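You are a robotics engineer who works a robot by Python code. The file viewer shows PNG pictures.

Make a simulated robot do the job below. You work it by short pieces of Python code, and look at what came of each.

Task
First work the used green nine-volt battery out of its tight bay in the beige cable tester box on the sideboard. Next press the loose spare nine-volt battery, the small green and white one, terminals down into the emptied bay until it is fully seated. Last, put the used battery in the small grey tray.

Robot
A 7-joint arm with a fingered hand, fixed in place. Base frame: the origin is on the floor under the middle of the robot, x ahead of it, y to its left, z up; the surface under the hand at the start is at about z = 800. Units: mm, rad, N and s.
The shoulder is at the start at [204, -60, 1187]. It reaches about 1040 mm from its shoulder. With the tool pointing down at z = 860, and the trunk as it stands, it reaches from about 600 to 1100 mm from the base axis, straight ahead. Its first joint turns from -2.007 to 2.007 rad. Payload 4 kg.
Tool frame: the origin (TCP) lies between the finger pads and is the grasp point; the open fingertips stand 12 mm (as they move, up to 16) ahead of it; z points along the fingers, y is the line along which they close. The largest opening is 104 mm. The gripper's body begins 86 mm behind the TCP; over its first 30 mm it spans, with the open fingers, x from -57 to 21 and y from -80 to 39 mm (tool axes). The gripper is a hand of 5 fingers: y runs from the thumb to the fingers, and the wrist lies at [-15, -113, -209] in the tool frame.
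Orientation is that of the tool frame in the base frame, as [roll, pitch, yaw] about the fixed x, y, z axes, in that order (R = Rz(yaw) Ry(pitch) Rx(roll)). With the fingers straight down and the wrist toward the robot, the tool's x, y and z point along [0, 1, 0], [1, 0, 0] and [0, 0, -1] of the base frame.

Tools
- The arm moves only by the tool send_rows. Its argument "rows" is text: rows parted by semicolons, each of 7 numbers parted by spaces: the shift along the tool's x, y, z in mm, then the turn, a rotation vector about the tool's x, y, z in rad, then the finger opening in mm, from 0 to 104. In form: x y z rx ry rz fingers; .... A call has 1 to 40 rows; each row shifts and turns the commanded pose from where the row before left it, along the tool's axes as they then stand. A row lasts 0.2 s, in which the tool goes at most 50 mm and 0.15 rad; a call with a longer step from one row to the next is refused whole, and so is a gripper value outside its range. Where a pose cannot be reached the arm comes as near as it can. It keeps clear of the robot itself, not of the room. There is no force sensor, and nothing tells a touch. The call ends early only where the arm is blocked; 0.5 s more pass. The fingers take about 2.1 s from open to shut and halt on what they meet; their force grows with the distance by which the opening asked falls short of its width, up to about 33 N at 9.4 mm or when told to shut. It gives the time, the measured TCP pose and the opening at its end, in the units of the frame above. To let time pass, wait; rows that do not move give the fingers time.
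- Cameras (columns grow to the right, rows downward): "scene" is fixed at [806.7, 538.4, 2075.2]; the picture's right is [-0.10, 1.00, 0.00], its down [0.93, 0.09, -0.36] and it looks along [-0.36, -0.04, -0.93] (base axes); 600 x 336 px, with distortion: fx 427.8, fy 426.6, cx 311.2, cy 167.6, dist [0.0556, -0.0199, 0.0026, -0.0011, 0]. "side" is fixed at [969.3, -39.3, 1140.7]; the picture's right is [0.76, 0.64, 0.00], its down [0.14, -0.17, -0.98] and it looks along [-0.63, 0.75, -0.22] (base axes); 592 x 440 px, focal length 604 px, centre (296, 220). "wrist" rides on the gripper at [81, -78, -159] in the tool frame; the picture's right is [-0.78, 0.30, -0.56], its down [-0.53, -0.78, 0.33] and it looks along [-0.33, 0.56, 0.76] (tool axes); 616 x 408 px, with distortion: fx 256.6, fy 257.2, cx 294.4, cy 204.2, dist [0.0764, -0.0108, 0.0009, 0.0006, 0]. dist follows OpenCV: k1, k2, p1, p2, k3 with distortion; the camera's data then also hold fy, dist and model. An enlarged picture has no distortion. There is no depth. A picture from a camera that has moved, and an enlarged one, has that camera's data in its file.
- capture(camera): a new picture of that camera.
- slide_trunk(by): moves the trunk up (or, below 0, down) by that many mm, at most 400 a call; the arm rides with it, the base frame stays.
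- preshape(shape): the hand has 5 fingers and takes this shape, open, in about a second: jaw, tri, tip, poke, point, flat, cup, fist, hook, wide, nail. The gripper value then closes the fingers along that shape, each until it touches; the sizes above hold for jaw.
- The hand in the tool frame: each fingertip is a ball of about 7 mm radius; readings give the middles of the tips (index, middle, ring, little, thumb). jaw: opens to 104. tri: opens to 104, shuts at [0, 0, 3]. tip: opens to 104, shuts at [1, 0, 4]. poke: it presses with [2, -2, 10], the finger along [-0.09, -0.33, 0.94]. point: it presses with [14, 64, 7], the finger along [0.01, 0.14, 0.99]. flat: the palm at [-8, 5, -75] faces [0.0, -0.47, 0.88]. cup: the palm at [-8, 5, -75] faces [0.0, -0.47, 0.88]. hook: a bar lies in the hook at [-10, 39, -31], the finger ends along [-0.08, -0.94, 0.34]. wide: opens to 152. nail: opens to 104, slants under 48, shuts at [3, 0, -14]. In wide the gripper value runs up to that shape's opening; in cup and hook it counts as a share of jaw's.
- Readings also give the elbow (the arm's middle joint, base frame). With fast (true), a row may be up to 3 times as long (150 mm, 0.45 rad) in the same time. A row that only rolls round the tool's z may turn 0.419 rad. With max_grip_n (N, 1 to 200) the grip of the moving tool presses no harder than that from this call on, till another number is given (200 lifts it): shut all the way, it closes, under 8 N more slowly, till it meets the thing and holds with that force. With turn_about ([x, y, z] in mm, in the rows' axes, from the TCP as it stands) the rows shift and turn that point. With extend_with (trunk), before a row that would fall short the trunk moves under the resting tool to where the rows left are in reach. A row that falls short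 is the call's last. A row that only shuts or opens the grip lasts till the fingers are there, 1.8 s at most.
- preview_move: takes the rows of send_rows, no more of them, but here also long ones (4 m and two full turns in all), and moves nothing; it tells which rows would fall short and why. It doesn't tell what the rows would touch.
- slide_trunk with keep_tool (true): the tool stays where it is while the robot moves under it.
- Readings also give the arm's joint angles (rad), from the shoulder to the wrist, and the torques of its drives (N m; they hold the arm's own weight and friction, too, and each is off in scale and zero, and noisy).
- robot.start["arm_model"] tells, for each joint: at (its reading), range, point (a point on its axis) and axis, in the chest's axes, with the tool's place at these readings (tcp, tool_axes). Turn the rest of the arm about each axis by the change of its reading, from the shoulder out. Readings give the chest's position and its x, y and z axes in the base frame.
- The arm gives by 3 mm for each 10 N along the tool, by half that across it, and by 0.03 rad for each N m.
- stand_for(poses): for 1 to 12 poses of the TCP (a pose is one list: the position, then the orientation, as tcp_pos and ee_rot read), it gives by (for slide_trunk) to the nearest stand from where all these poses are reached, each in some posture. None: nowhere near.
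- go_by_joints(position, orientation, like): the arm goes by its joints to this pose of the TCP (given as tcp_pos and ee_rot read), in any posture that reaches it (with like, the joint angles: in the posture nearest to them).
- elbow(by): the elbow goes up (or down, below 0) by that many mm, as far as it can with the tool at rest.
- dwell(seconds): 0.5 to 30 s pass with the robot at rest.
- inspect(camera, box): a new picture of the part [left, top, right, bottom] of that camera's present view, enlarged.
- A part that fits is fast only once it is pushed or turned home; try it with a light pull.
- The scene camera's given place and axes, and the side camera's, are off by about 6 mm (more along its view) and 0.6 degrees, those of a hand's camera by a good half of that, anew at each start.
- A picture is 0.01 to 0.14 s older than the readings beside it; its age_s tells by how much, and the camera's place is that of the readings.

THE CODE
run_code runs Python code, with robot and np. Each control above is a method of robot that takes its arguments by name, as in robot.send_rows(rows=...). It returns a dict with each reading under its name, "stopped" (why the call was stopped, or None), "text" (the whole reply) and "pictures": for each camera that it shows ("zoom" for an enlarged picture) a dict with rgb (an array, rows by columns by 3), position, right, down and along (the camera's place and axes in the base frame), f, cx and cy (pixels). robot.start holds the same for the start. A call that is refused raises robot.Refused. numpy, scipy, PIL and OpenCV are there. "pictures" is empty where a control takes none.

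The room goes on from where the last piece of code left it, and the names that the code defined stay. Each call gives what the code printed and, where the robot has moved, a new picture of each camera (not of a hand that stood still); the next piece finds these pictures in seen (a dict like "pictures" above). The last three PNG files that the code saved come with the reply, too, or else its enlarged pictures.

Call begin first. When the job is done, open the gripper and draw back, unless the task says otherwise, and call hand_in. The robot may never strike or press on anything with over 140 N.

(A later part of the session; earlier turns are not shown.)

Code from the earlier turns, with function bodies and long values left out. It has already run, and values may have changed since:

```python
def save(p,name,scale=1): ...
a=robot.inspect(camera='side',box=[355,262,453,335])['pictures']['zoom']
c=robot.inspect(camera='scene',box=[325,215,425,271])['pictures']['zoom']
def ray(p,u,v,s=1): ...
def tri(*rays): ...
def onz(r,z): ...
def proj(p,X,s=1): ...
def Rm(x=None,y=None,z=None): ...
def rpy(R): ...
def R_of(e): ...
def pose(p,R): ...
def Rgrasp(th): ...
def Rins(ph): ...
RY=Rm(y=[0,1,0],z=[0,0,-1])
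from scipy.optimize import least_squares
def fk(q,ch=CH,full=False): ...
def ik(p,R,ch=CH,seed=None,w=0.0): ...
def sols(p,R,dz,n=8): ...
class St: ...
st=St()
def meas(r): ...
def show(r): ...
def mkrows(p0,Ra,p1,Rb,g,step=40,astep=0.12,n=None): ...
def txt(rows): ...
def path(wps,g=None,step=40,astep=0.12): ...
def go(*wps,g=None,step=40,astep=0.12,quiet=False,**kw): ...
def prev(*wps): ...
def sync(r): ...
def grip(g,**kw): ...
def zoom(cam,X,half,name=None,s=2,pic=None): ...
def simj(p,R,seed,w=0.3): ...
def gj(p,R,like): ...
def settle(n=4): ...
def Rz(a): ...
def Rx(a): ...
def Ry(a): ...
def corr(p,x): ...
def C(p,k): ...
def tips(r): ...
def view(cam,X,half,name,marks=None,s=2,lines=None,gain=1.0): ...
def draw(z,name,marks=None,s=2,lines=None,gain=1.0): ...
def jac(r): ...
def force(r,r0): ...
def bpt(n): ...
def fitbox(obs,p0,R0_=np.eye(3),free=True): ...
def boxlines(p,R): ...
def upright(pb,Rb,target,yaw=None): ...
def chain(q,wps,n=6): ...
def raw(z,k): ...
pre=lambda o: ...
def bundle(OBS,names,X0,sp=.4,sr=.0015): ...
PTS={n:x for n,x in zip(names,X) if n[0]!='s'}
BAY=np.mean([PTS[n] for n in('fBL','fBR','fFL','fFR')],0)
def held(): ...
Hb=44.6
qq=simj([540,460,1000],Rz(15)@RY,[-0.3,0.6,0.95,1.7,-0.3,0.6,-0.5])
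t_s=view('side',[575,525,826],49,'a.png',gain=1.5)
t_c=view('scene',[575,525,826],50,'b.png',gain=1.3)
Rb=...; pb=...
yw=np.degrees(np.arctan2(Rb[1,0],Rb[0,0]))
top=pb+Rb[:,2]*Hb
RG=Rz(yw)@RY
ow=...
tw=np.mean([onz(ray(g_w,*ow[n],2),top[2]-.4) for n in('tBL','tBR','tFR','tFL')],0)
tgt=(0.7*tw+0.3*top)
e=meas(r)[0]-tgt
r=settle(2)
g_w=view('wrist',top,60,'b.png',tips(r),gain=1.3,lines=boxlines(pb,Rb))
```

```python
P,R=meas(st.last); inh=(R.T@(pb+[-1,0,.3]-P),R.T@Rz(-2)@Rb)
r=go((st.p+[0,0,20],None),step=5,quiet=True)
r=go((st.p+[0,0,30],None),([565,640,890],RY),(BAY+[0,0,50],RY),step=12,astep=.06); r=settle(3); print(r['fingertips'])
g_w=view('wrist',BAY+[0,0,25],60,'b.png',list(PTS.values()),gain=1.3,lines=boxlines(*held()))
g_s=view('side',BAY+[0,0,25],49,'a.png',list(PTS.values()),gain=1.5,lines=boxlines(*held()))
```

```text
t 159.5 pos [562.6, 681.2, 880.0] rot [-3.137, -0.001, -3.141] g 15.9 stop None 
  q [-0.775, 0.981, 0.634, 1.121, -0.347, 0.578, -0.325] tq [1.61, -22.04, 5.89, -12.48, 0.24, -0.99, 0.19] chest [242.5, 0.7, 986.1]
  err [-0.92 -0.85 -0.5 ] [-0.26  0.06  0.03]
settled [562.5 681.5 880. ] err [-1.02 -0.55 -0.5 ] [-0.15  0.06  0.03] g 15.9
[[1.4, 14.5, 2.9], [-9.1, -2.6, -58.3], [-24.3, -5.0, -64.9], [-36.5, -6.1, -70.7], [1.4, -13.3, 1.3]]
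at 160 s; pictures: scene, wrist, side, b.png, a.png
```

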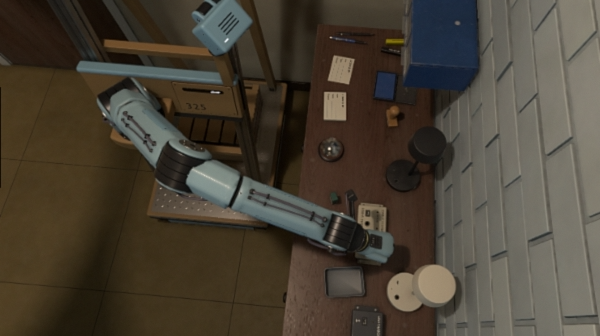

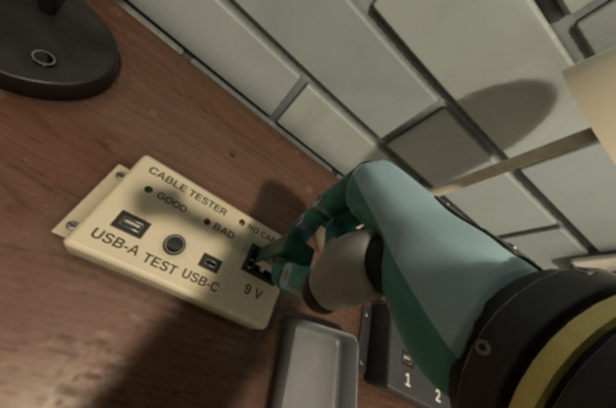

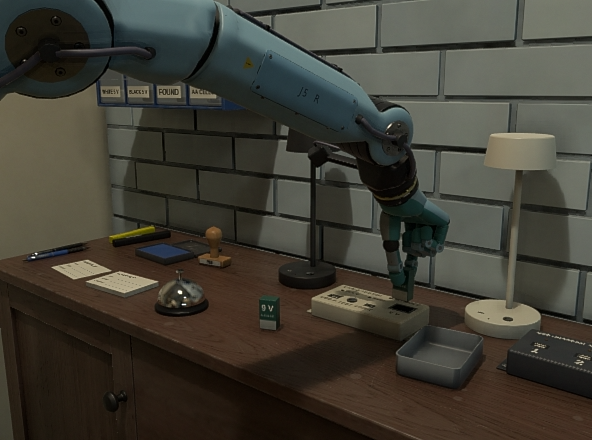

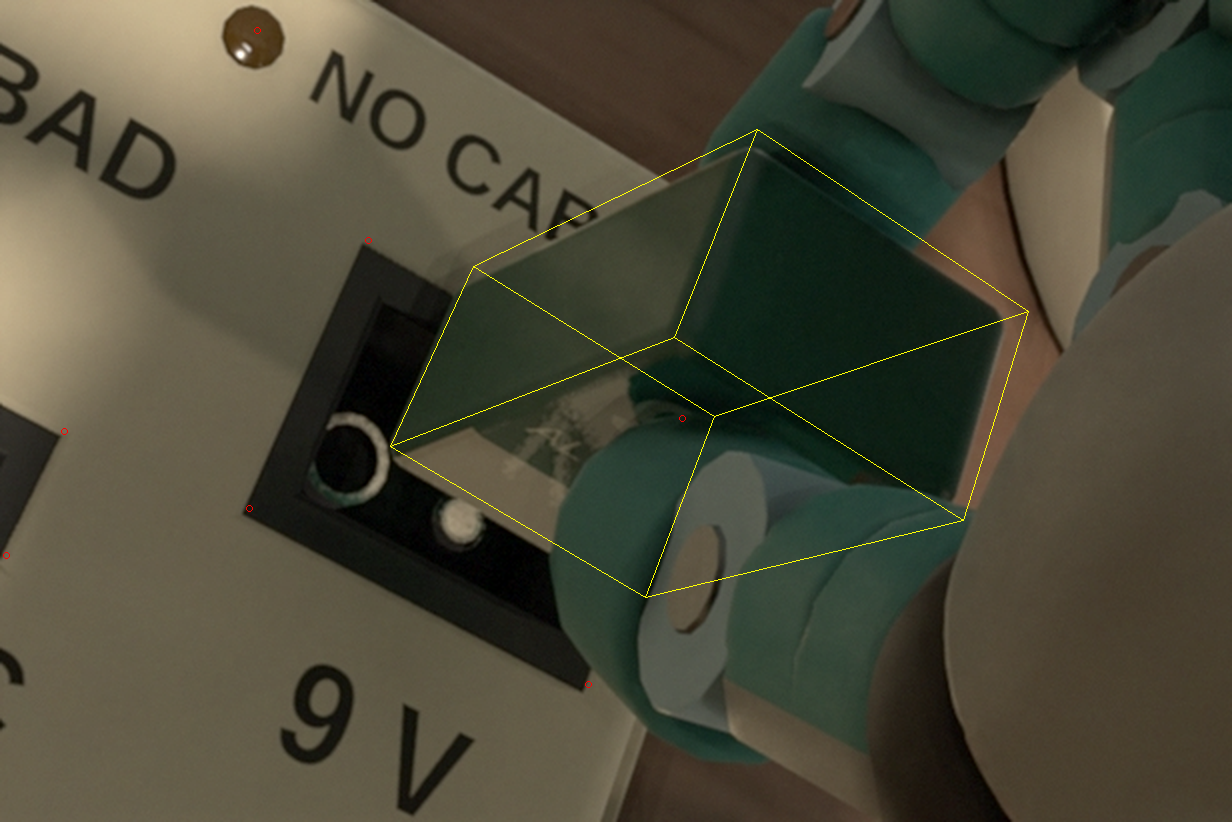

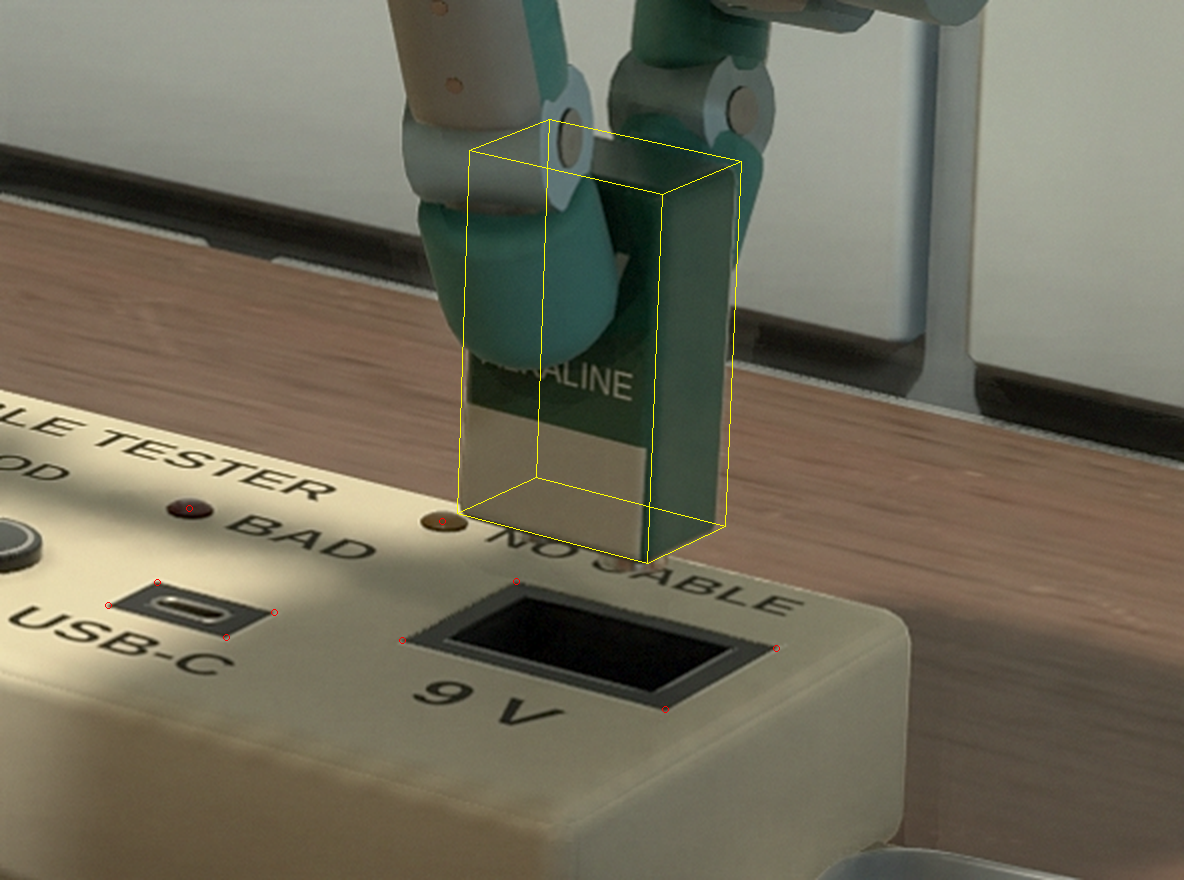

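```python
def anchor(z,ob):
    def f(x):
        q=corr(z,x); return np.r_[np.ravel([(proj(q,PTS[n],2)-uv)/1.5 for n,uv in ob.items()]),x[:3]/.8,x[3:]/.002]
    r=least_squares(f,np.zeros(6),x_scale=[1,1,1,.003,.003,.003]); print('anchor',r.x[:3],np.degrees(r.x[3:])); return corr(z,r.x)
for uv in [(446,640),(655,692),(737,650),(526,597)]: print(onz(ray(g_s,*uv,2),BAY[2]))
gw=anchor(g_w,dict(fBL=(362,243),fFL=(243,513),fFR=(583,691),amber=(253,37),cBR=(60,436)))
pb,Rb=fitbox([(g_s,dict(bFL=(462,516),bFR=(643,561),bBR=(716,530),tBR=(735,172),wFL=(466,404),wFR=(646,448))),
 (gw,dict(tBL=(752,147),tBR=(1004,318),tFL=(680,335),bFL=(392,452),bBL=(467,288),wFL=(473,428)))],*held())
print(pb-BAY)
draw(g_s,'a.png',lines=boxlines(pb,Rb),gain=1.5);draw(gw,'b.png',lines=boxlines(pb,Rb),gain=1.5)
```

```text
[549.81 672.35 830.5 ]
[577.22 673.48 830.5 ]
[577.82 691.61 830.5 ]
[549.63 690.96 830.5 ]
anchor [ 0.36 -0.28 -0.07] [ 0.05  0.02 -0.05]
pos [563.17 681.71 845.04] axis [-0.    0.03  1.  ] tilt 1.7 yaw -2.0 rms 2.2 offs [-0.29 -0.03  0.26  0.29  0.03 -0.26]
[-0.34 -0.34 14.54]
at 160 s; pictures: a.png, b.png
```

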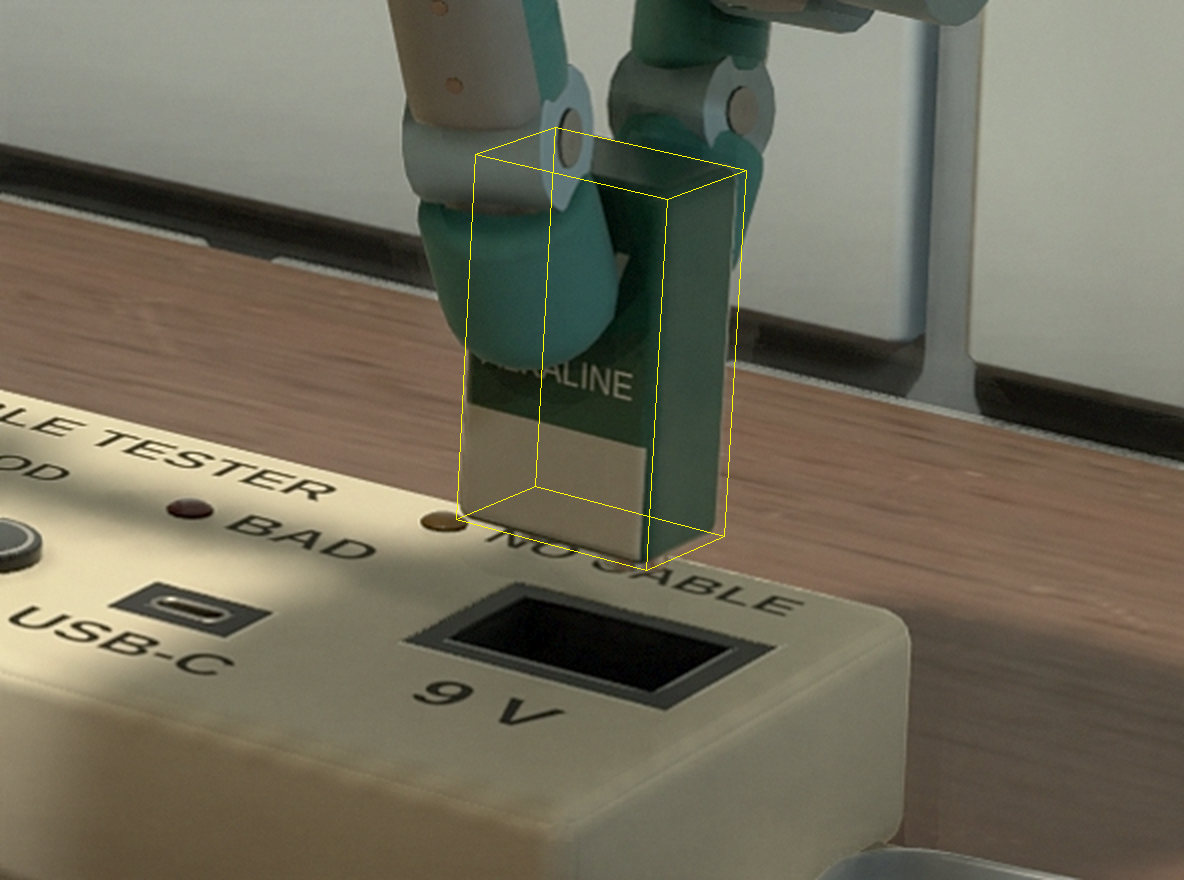

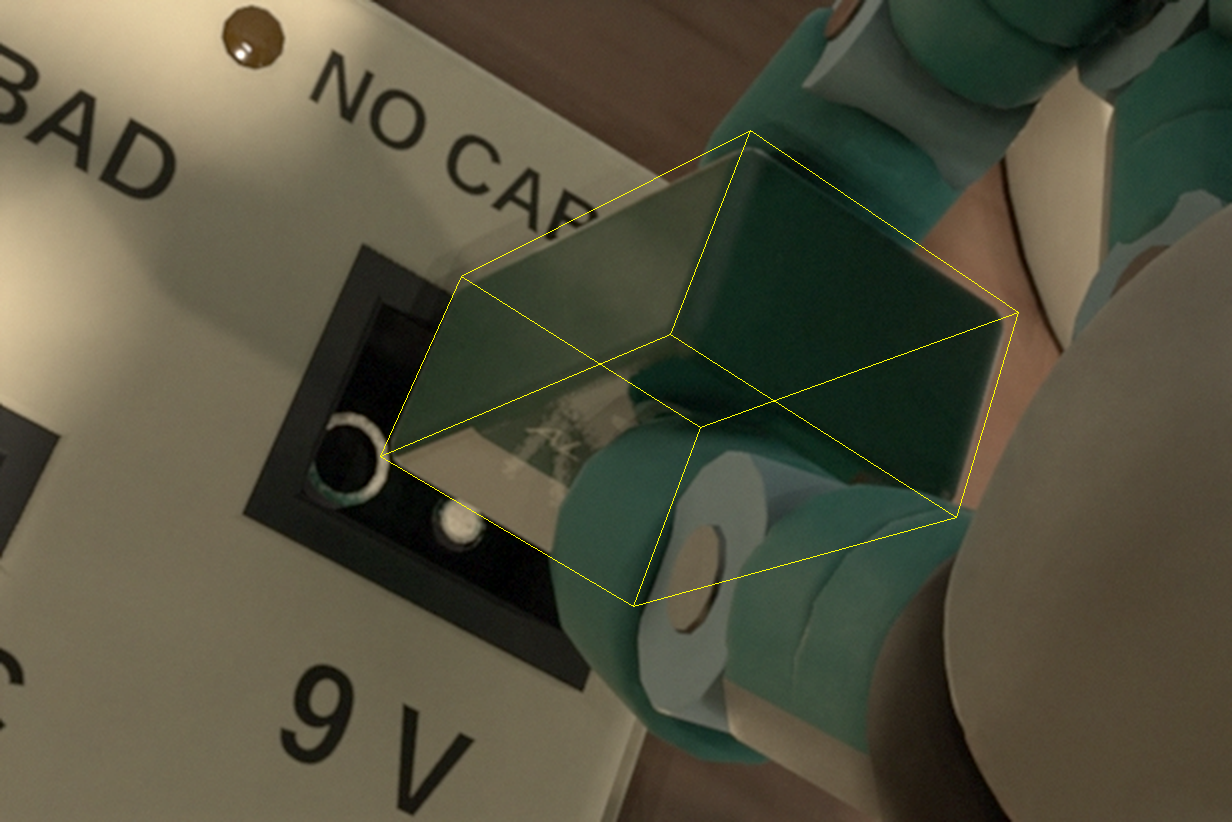

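```python
P,R=meas(st.last); inh=(R.T@(pb-P),R.T@Rb)
p1,R1=upright(pb,Rb,BAY+[0,0,8],0.4)
r=go((p1,R1),step=3,astep=.02); r=settle(2); print(held()[0]-BAY,held()[1][:,2])
base=r
r=go((p1+[0,0,-6],R1),step=2); r=settle(2); print(held()[0]-BAY,held()[1][:,2],force(r,base))
g_w=view('wrist',BAY+[0,0,20],55,'b.png',list(PTS.values()),gain=1.6,lines=boxlines(*held()))
g_s=view('side',BAY+[0,0,15],49,'a.png',gain=1.5)
```

```text
t 161.3 pos [561.8, 681.4, 873.2] rot [3.115, -0.004, -3.1] g 15.9 stop None 
  q [-0.738, 0.997, 0.677, 1.148, -0.344, 0.541, -0.387] tq [2.25, -21.78, 7.05, -11.39, 0.42, -0.84, 0.08] chest [242.5, 0.7, 986.1]
  err [-1.11  0.64 -0.24] [-0.07  0.15 -0.01]
settled [562.  681.1 873.1] err [-0.91  0.34 -0.34] [-0.07  0.15 -0.01] g 15.9
[-1.    0.3   7.66] [0. 0. 1.]
t 162.7 pos [563.2, 681.0, 866.4] rot [3.115, -0.004, -3.1] g 15.9 stop None 
  q [-0.737, 1.004, 0.677, 1.154, -0.346, 0.531, -0.389] tq [1.33, -22.47, 6.6, -11.56, 0.26, -1.02, 0.18] chest [242.5, 0.7, 986.1]
  err [ 0.29  0.24 -1.04] [-0.07  0.15 -0.01]
settled [563.1 681.  866.2] err [ 0.19  0.24 -1.24] [-0.07  0.15 -0.01] g 15.9
[0.1  0.2  0.76] [0. 0. 1.] [-0.77 -0.1   0.26]
at 163 s; pictures: scene, wrist, side, b.png, a.png
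```

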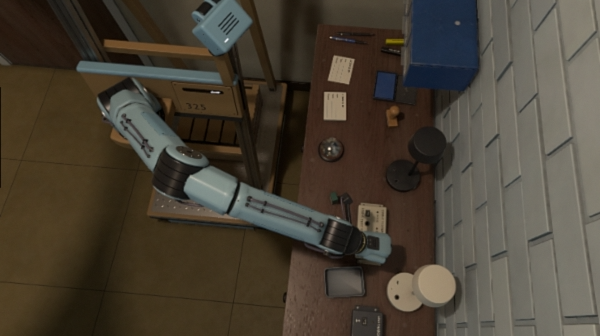

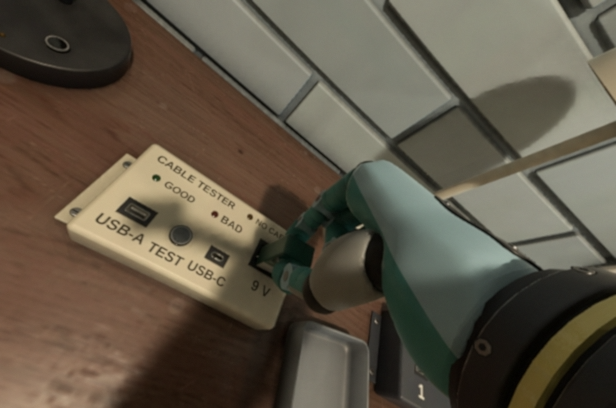

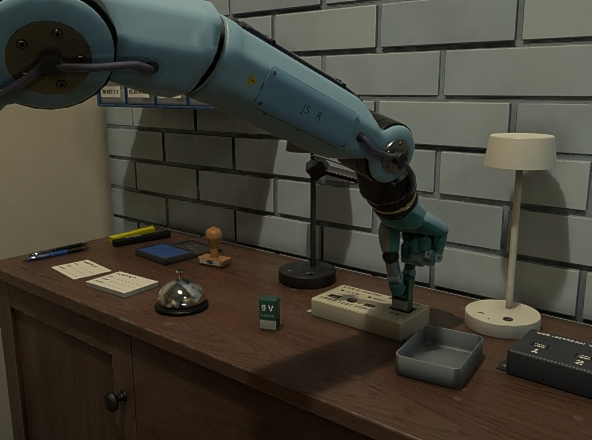

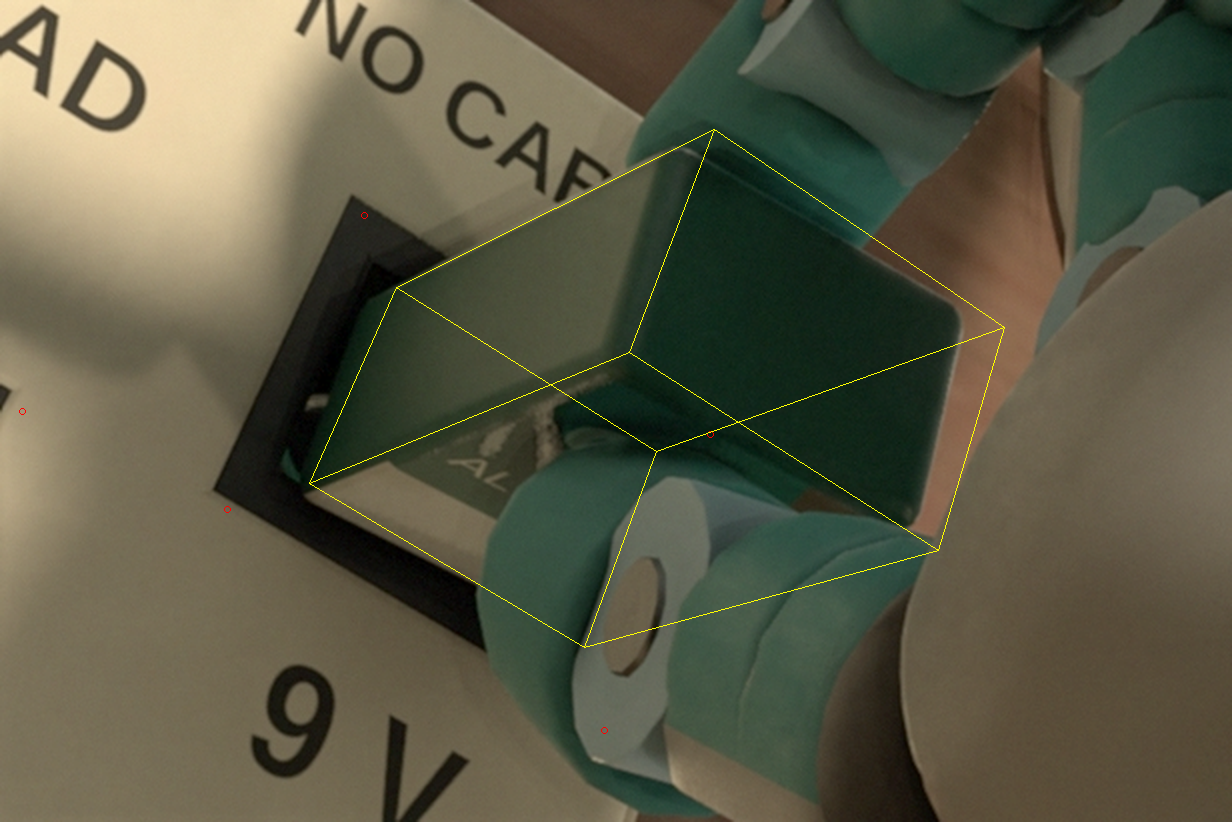

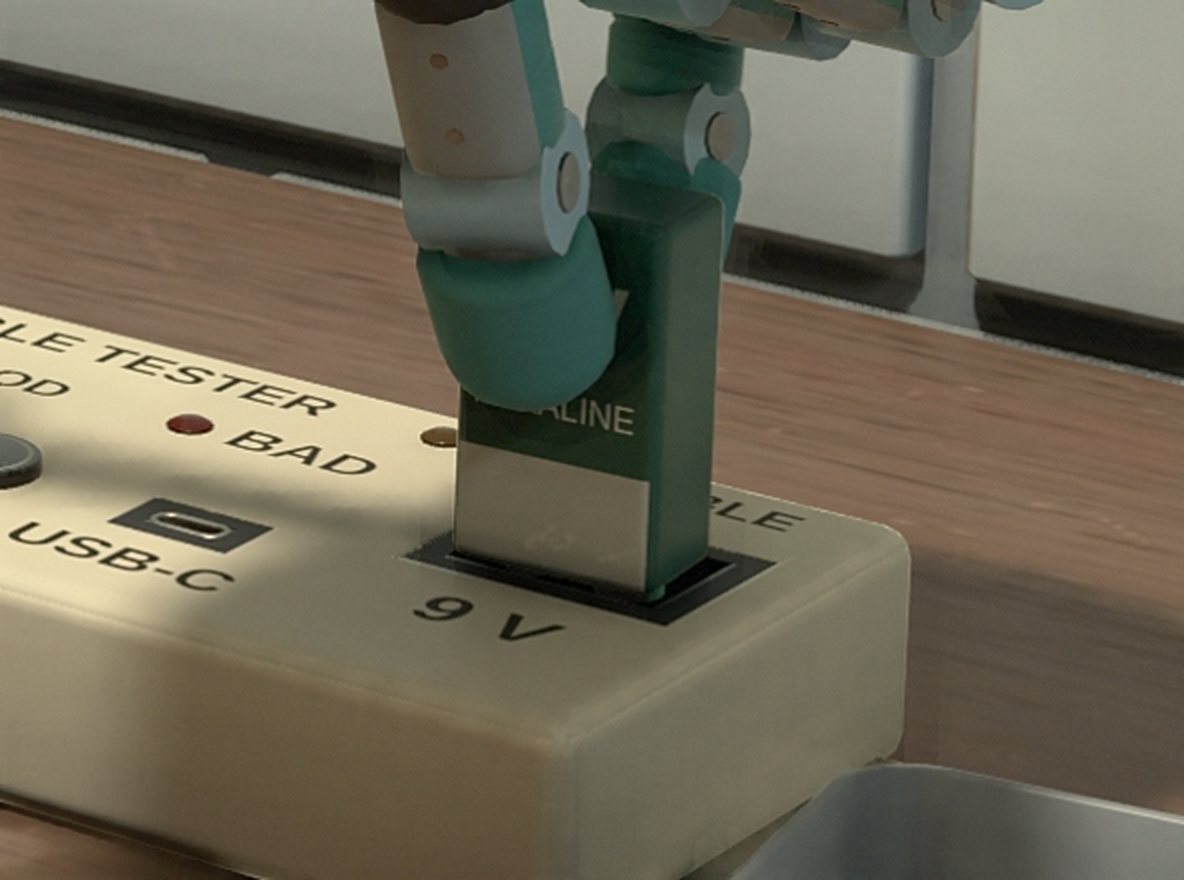

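```python
gw=anchor(g_w,dict(fBL=(353,195),fFL=(214,490),cBR=(11,389)))
pb,Rb=fitbox([(g_s,dict(bFL=(455,551),bFR=(648,594),bBR=(709,556),wFL=(459,441),wFR=(648,481),tBR=(722,198))),
 (gw,dict(tBL=(686,149),tBR=(963,312),tFR=(913,527),bFL=(303,492),wFL=(390,462),bBL=(366,302)))],*held())
print(pb-BAY)
# reference: the old battery as it sat
pr,Rr=fitbox([(C(a,'side'),dict(tFL=(458,300),tFR=(645,343),tBR=(714,310),tBL=(532,265),wFL=(451,546),wFR=(633,592))),(C(c,'scene'),dict(tFL=(557,328),tFR=(552,436),tBR=(625,441),tBL=(630,333)))],BAY-[0,0,12])
print(pr-BAY)
```

```text
anchor [ 0.68  1.17 -0.1 ] [-0.09  0.05 -0.06]
pos [563.4  680.8  830.92] axis [0.   0.01 1.  ] tilt 0.4 yaw 4.4 rms 2.8 offs [-0.36 -0.04  0.43  0.36  0.04 -0.43]
[-0.12 -1.25  0.42]
pos [563.99 681.94 818.11] axis [-0.01  0.    1.  ] tilt 0.5 yaw -0.1 rms 1.5 offs [-0.12 -0.07  0.    0.12  0.07 -0.  ]
[  0.48  -0.11 -12.39]
at 163 s; pictures: none, as the robot has not moved
```

```python
P,R=meas(st.last); inh=(R.T@(pb-P),R.T@Rb)
r=go((st.p+[0,0,3],None),quiet=True)
Rn=Rz(-3.5)@st.R
r=go((st.p+[0.3,1.2,0],Rn)); r=settle(2); print(held()[0]-BAY)
g_w=view('wrist',BAY+[0,0,20],55,'b.png',gain=1.8)
g_s=view('side',BAY+[0,0,15],49,'a.png',gain=1.5)
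```

```text
t 164.6 pos [564.3, 681.4, 869.1] rot [3.116, 0.0, 3.125] g 15.9 stop None 
  q [-0.766, 0.979, 0.623, 1.169, -0.347, 0.499, -0.312] tq [1.8, -22.42, 5.5, -11.46, 0.3, -1.01, 0.18] chest [242.5, 0.7, 986.1]
  err [ 1.09 -0.56 -1.34] [-0.12 -0.08  0.16]
settled [564.5 681.2 868.9] err [ 1.29 -0.76 -1.54] [-0.12 -0.19  0.16] g 15.9
[ 1.48 -1.1   3.13]
at 165 s; pictures: scene, wrist, side, b.png, a.png
```

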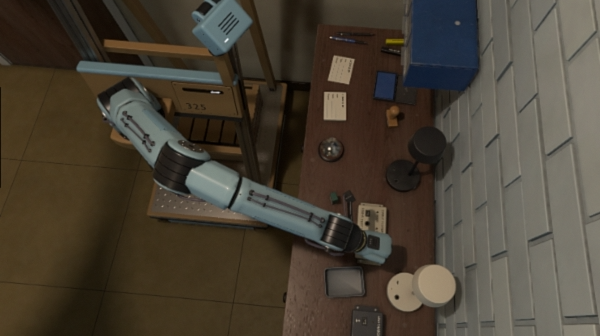

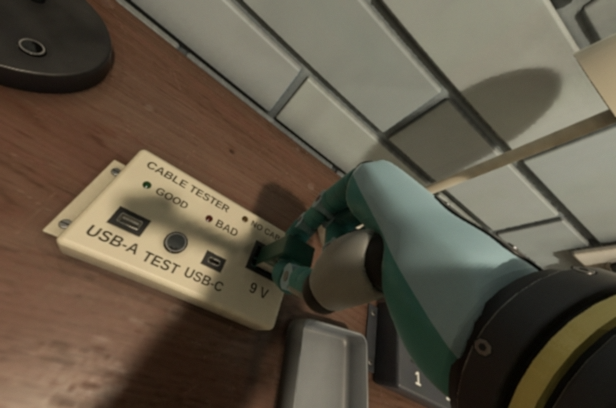

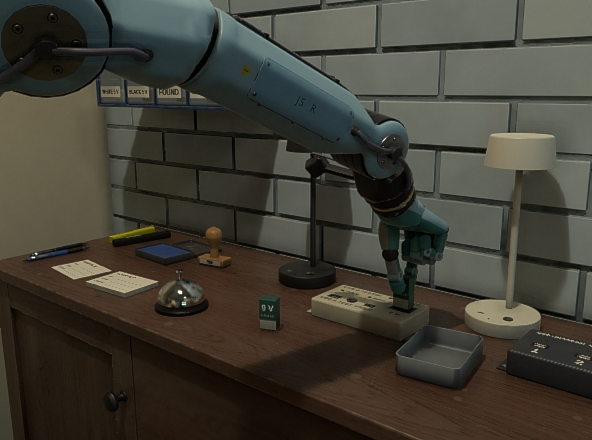

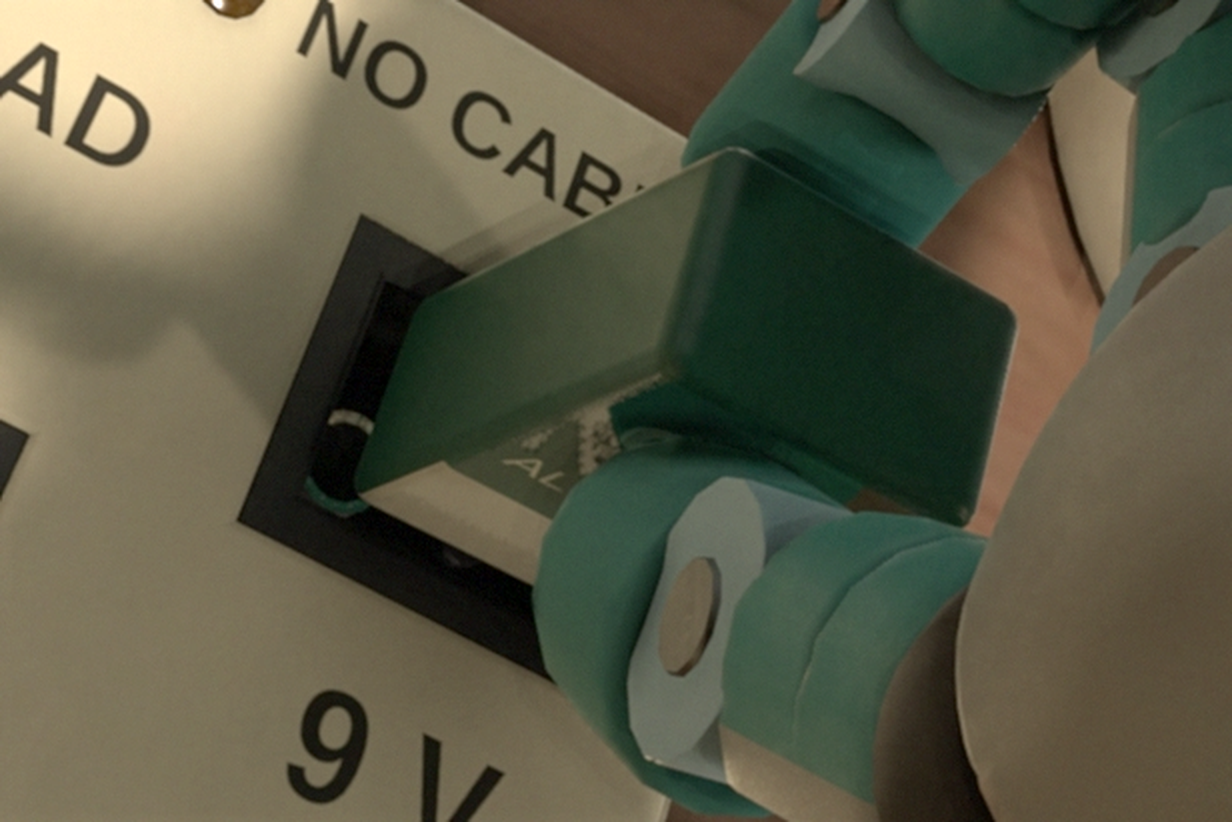

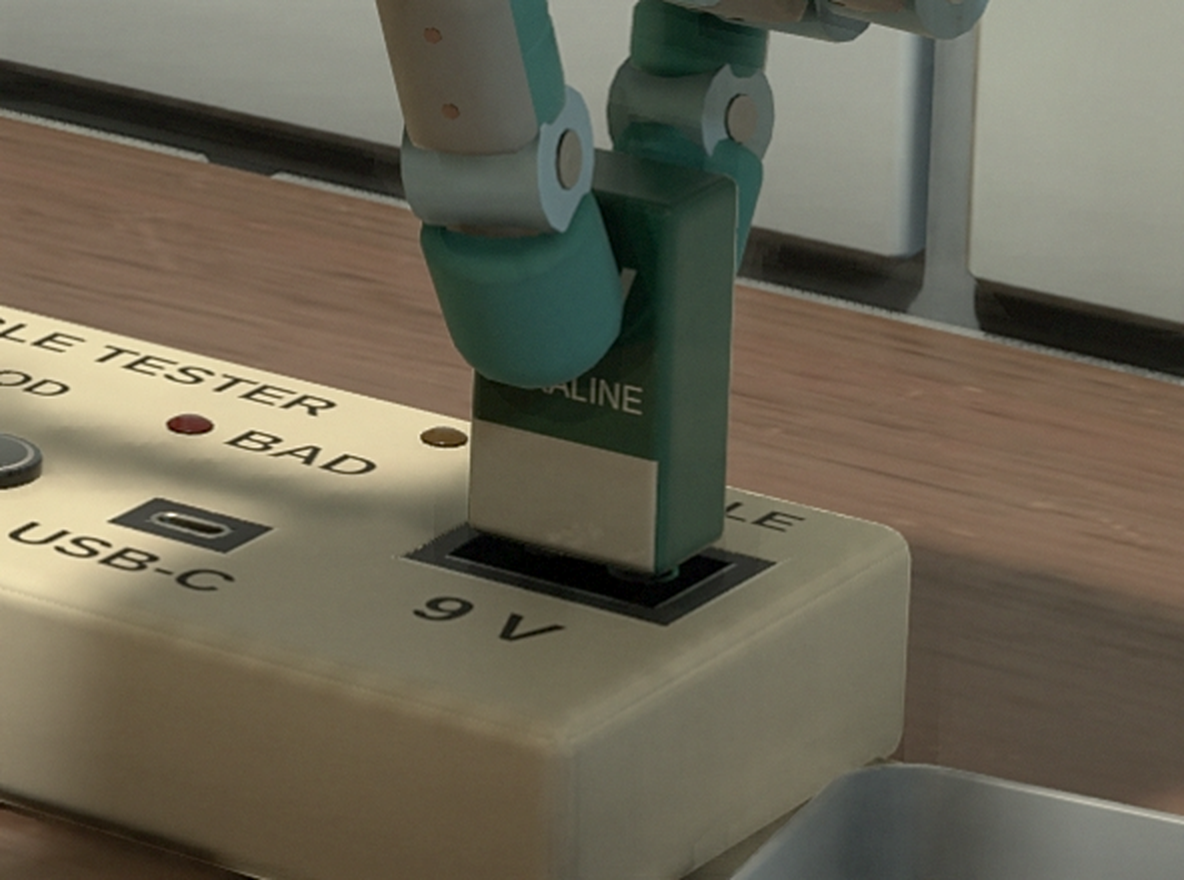

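```python
gw=anchor(g_w,dict(fBL=(362,213),fFL=(237,521),cBR=(28,433)))
pb,Rb=fitbox([(g_s,dict(bFL=(469,527),bFR=(657,574),bBR=(724,536),wFL=(474,421),wFR=(658,461),tBR=(737,179))),
 (gw,dict(tBL=(740,149),tBR=(1018,314),tFR=(968,525),bFL=(357,492),wFL=(444,462),bBL=(421,302)))],*held())
print(pb-BAY)
P,R=meas(st.last); inh=(R.T@(pb-P),R.T@Rb)
```

```text
anchor [-0.42  0.4   0.33] [-0.03 -0.03 -0.03]
pos [564.64 682.03 833.38] axis [-0.    0.01  1.  ] tilt 0.4 yaw 1.1 rms 2.7 offs [-0.35 -0.01  0.45  0.35  0.01 -0.45]
[ 1.12 -0.02  2.88]
at 165 s; pictures: none, as the robot has not moved
```

```python
base=st.last
r=go((st.p+[0.1,-0.3,-2],st.R@np.eye(3)),quiet=True); print(held()[0]-BAY,force(r,base))
for i in range(5):
    r=go((st.p+[0,0,-2],None),quiet=True); F=force(r,base); print(held()[0]-BAY,meas(r)[0]-st.p,F)
    if F[2]<-5: break
g_w=view('wrist',BAY+[0,0,20],55,'b.png',gain=1.8)
g_s=view('side',BAY+[0,0,15],49,'a.png',gain=1.5)
```

```text
[1.12 0.78 1.78] [ 0.61  0.9  -0.81]
[ 0.52  2.48 -0.12] [ 0.59  2.04 -0.54] [-0.07 -0.21  0.12]
[ 0.22 -0.22 -1.52] [ 0.29 -0.66  0.06] [-0.21  0.23 -2.22]
[ 0.89  0.96 -0.72] [0.99 0.44 2.86] [-0.92 -0.8  -4.2 ]
[ 0.19 -0.34 -2.12] [ 0.29 -0.86  3.46] [-2.29 -0.39 -6.25]
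at 168 s; pictures: scene, wrist, side, b.png, a.png
```

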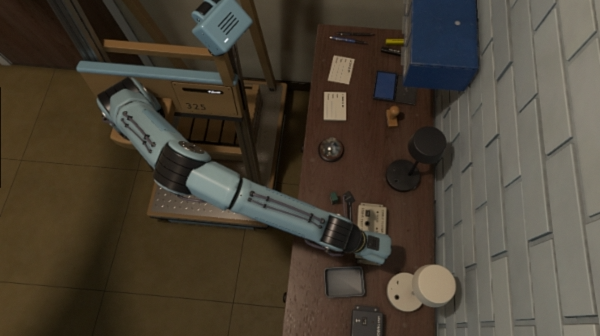

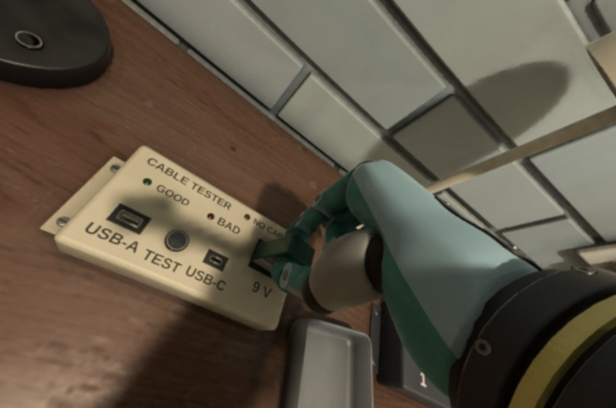

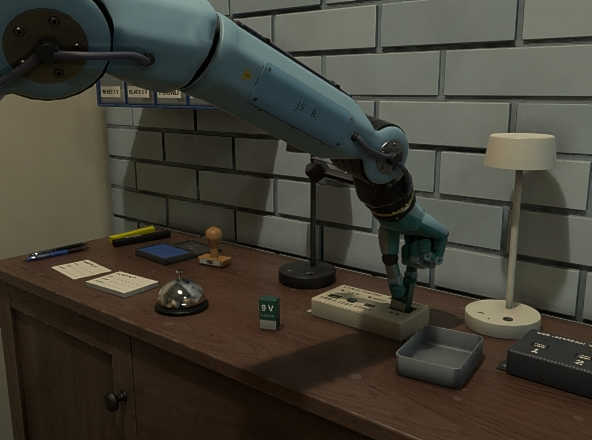

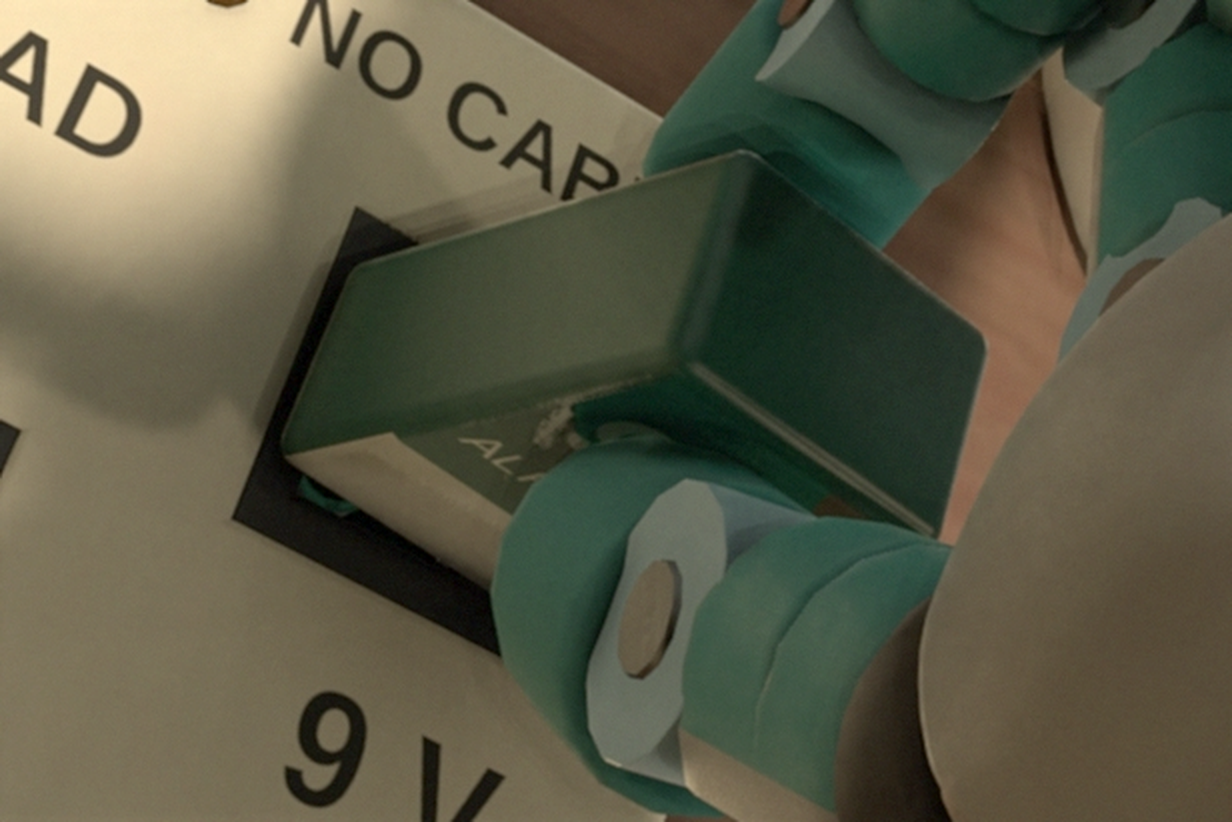

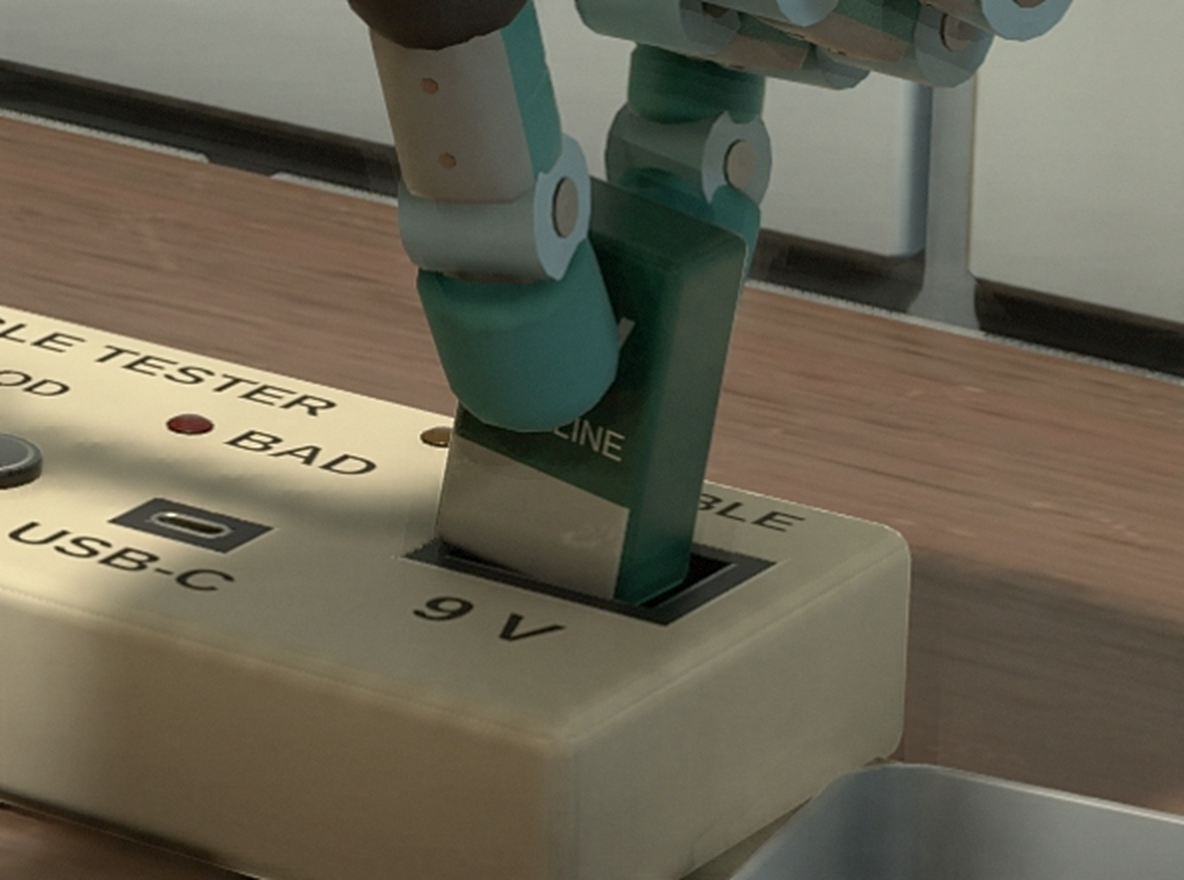

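```python
gw=anchor(g_w,dict(fBL=(357,206),fFL=(232,518),cBR=(21,430)))
pb,Rb=fitbox([(g_s,dict(bFL=(437,537),bBR=(686,580),wFL=(453,434),wFR=(628,508),tBR=(746,243))),
 (gw,dict(tBL=(745,151),tBR=(985,345),tFR=(938,536),tFL=(680,360),bFL=(283,452),bBL=(355,266),wFL=(392,433)))],*held())
print(pb-BAY)
for n in ('bFL','bFR','bBR','bBL'): print(n,pb+Rb@bpt(n)-BAY)
print(st.last['fingertips'],meas(st.last)[0],st.p)
```

```text
anchor [-0.63  0.2  -0.63] [-0.03 -0.04 -0.  ]
pos [559.47 682.73 828.32] axis [0.15 0.01 0.99] tilt 8.7 yaw -1.0 rms 4.1 offs [-0.54  0.01  0.65  0.54 -0.01 -0.65]
[-4.04  0.68 -2.18]
bFL [-16.5   -7.25   0.27]
bFR [ 8.31 -7.68 -3.52]
bBR [ 8.55  8.62 -3.75]
bBL [-16.26   9.05   0.05]
[[1.1, 14.3, 2.1], [-9.1, -2.6, -58.3], [-24.3, -5.0, -64.9], [-36.5, -6.1, -70.7], [0.7, -11.6, 2.7]] [563.6 680.8 863.9] [563.31 681.66 860.44]
at 168 s; pictures: none, as the robot has not moved
```

```python
P,R=meas(st.last); inh=(R.T@(pb-P),R.T@Rb)
r=go((st.p+[0,-0.6,3.6],None),quiet=True); print(held()[0]-BAY,meas(r)[0]-st.p,force(r,base))
r=go((st.p+[4.0,0,0],None),step=1,quiet=True); r=settle(2); print(held()[0]-BAY,meas(r)[0]-st.p,force(r,base))
g_w=view('wrist',BAY+[0,0,20],55,'b.png',gain=1.8)
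g_s=view('side',BAY+[0,0,15],49,'a.png',gain=1.5)
```

```text
[-4.54  1.28 -2.38] [-0.21  0.34 -0.34] [-1.57 -1.58 -2.8 ]
settled [565.7 681.  865. ] err [-1.61 -0.06  0.96] [-0.12 -0.25  0.16] g 16.3
[-1.88  0.8  -1.09] [-1.61 -0.06  0.96] [ 0.06 -0.76 -1.66]
at 170 s; pictures: scene, wrist, side, b.png, a.png
```

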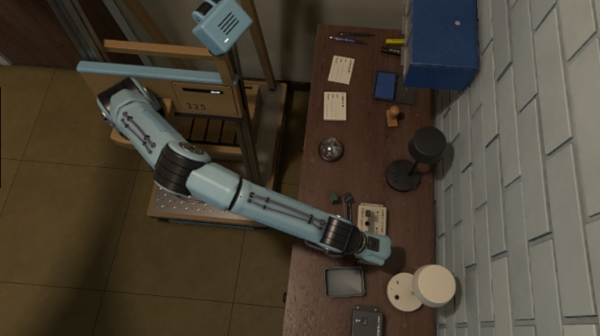

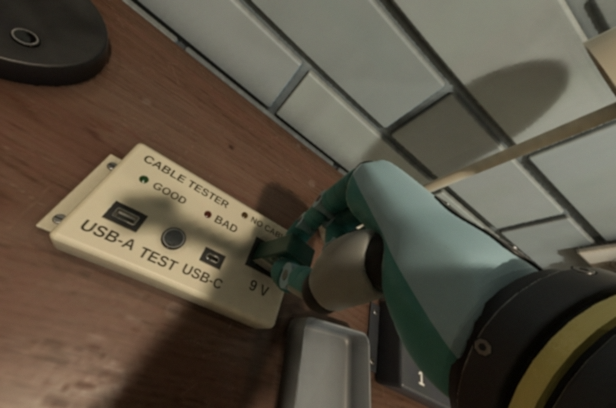

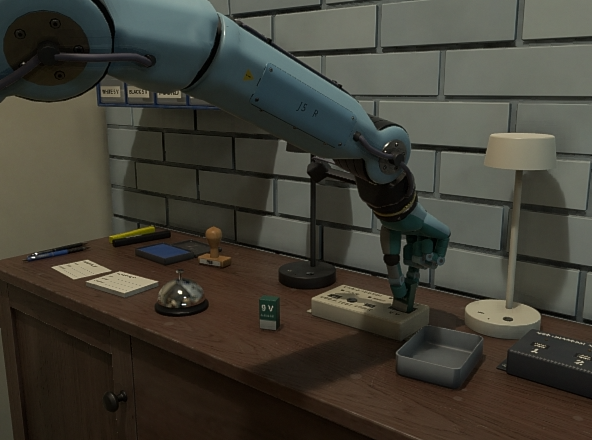

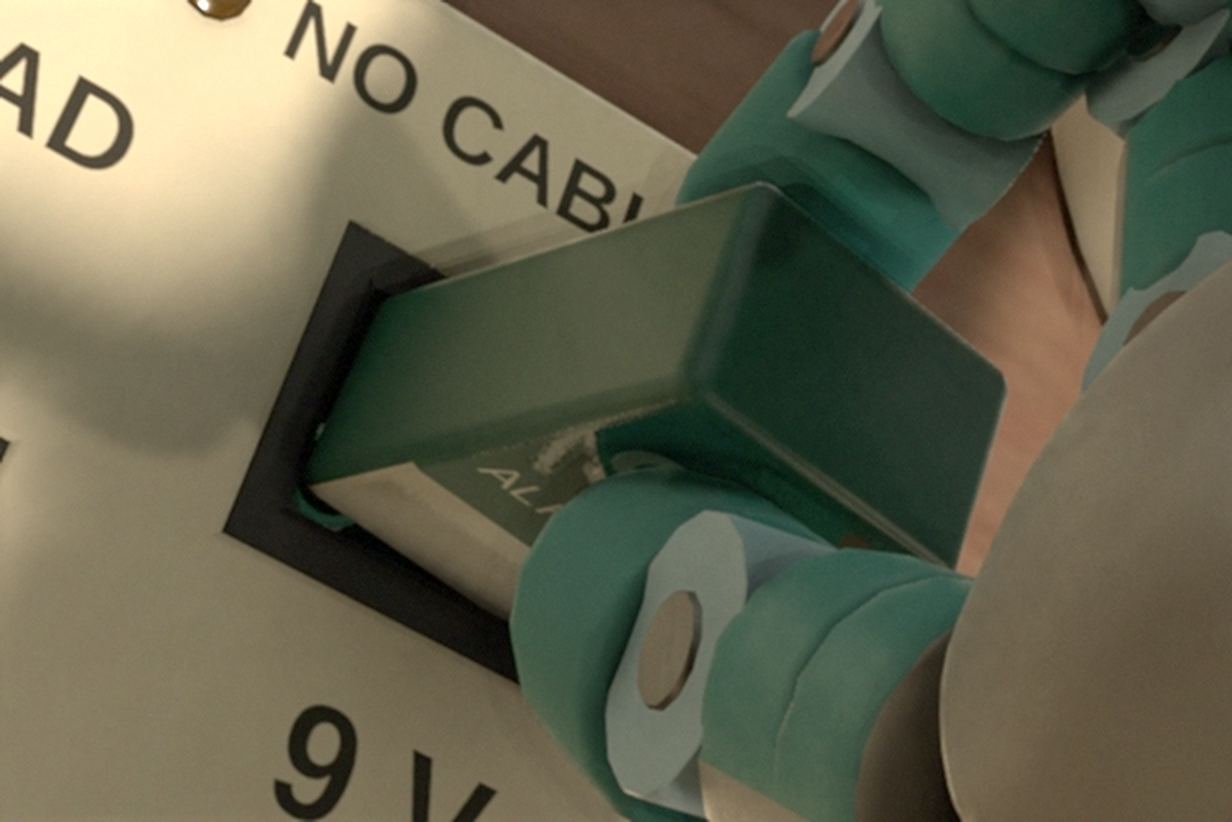

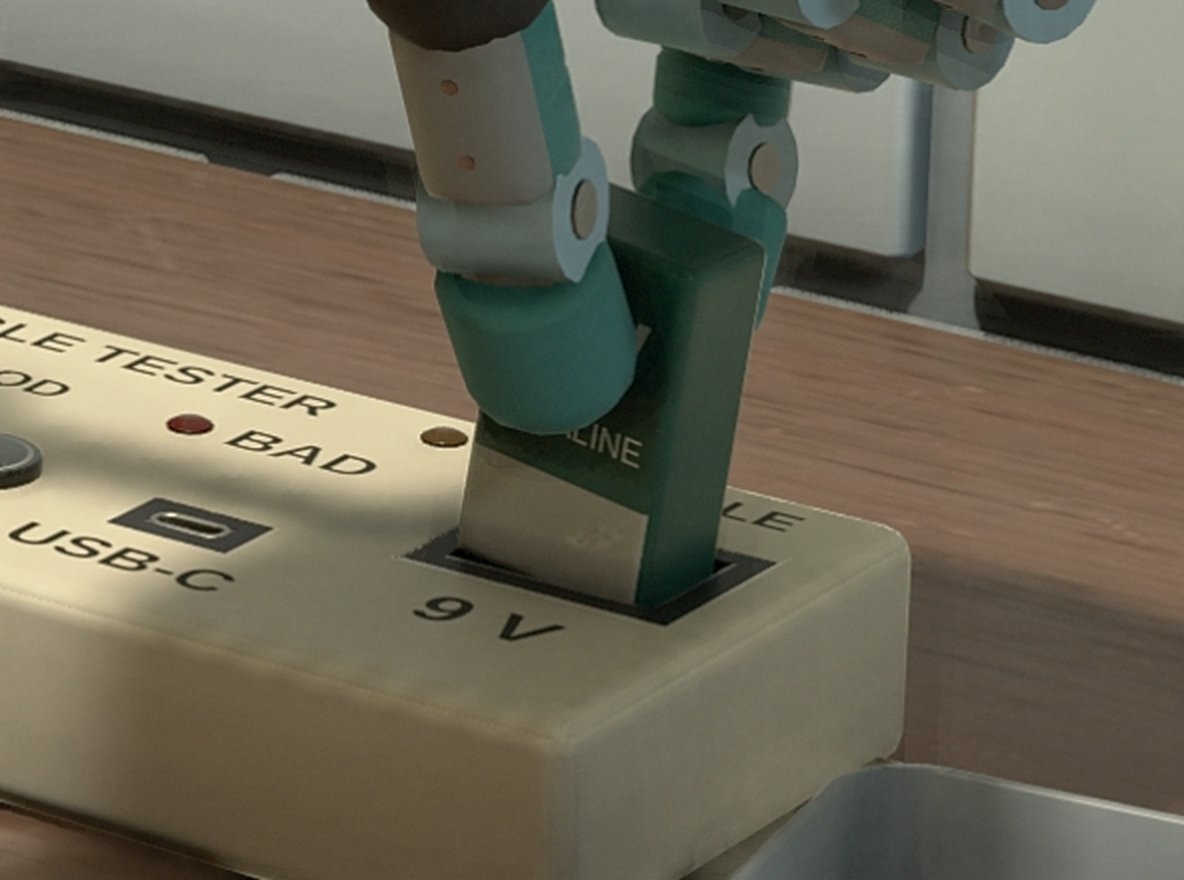

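```python
cpt=BAY+[-1,0.5,-2]
p0_,R0_=st.p.copy(),st.R.copy()
for k in (1/3,2/3,1):
    Rr_=Ry(-8*k)
    r=go((cpt+Rr_@(p0_-cpt)+np.array([0,-.3,-3.5])*k,Rr_@R0_),astep=.016,quiet=True); print(held()[0]-BAY,meas(r)[0]-st.p,force(r,base))
r=settle(2)
g_w=view('wrist',BAY+[0,0,20],55,'b.png',gain=1.8)
g_s=view('side',BAY+[0,0,15],49,'a.png',gain=1.5)
```

```text
[-0.79  1.96 -2.21] [-0.15  1.04  0.95] [-0.74 -1.58 -3.32]
[-1.63  0.54 -1.3 ] [-1.08 -0.36  3.  ] [-1.02 -3.29 -4.94]
[ 0.42  1.25 -2.3 ] [0.98 0.34 3.14] [-1.48 -3.   -6.31]
settled [563.2 681.1 863.9] err [0.88 0.34 3.04] [0.41 0.12 0.11] g 16.1
at 174 s; pictures: scene, wrist, side, b.png, a.png
```

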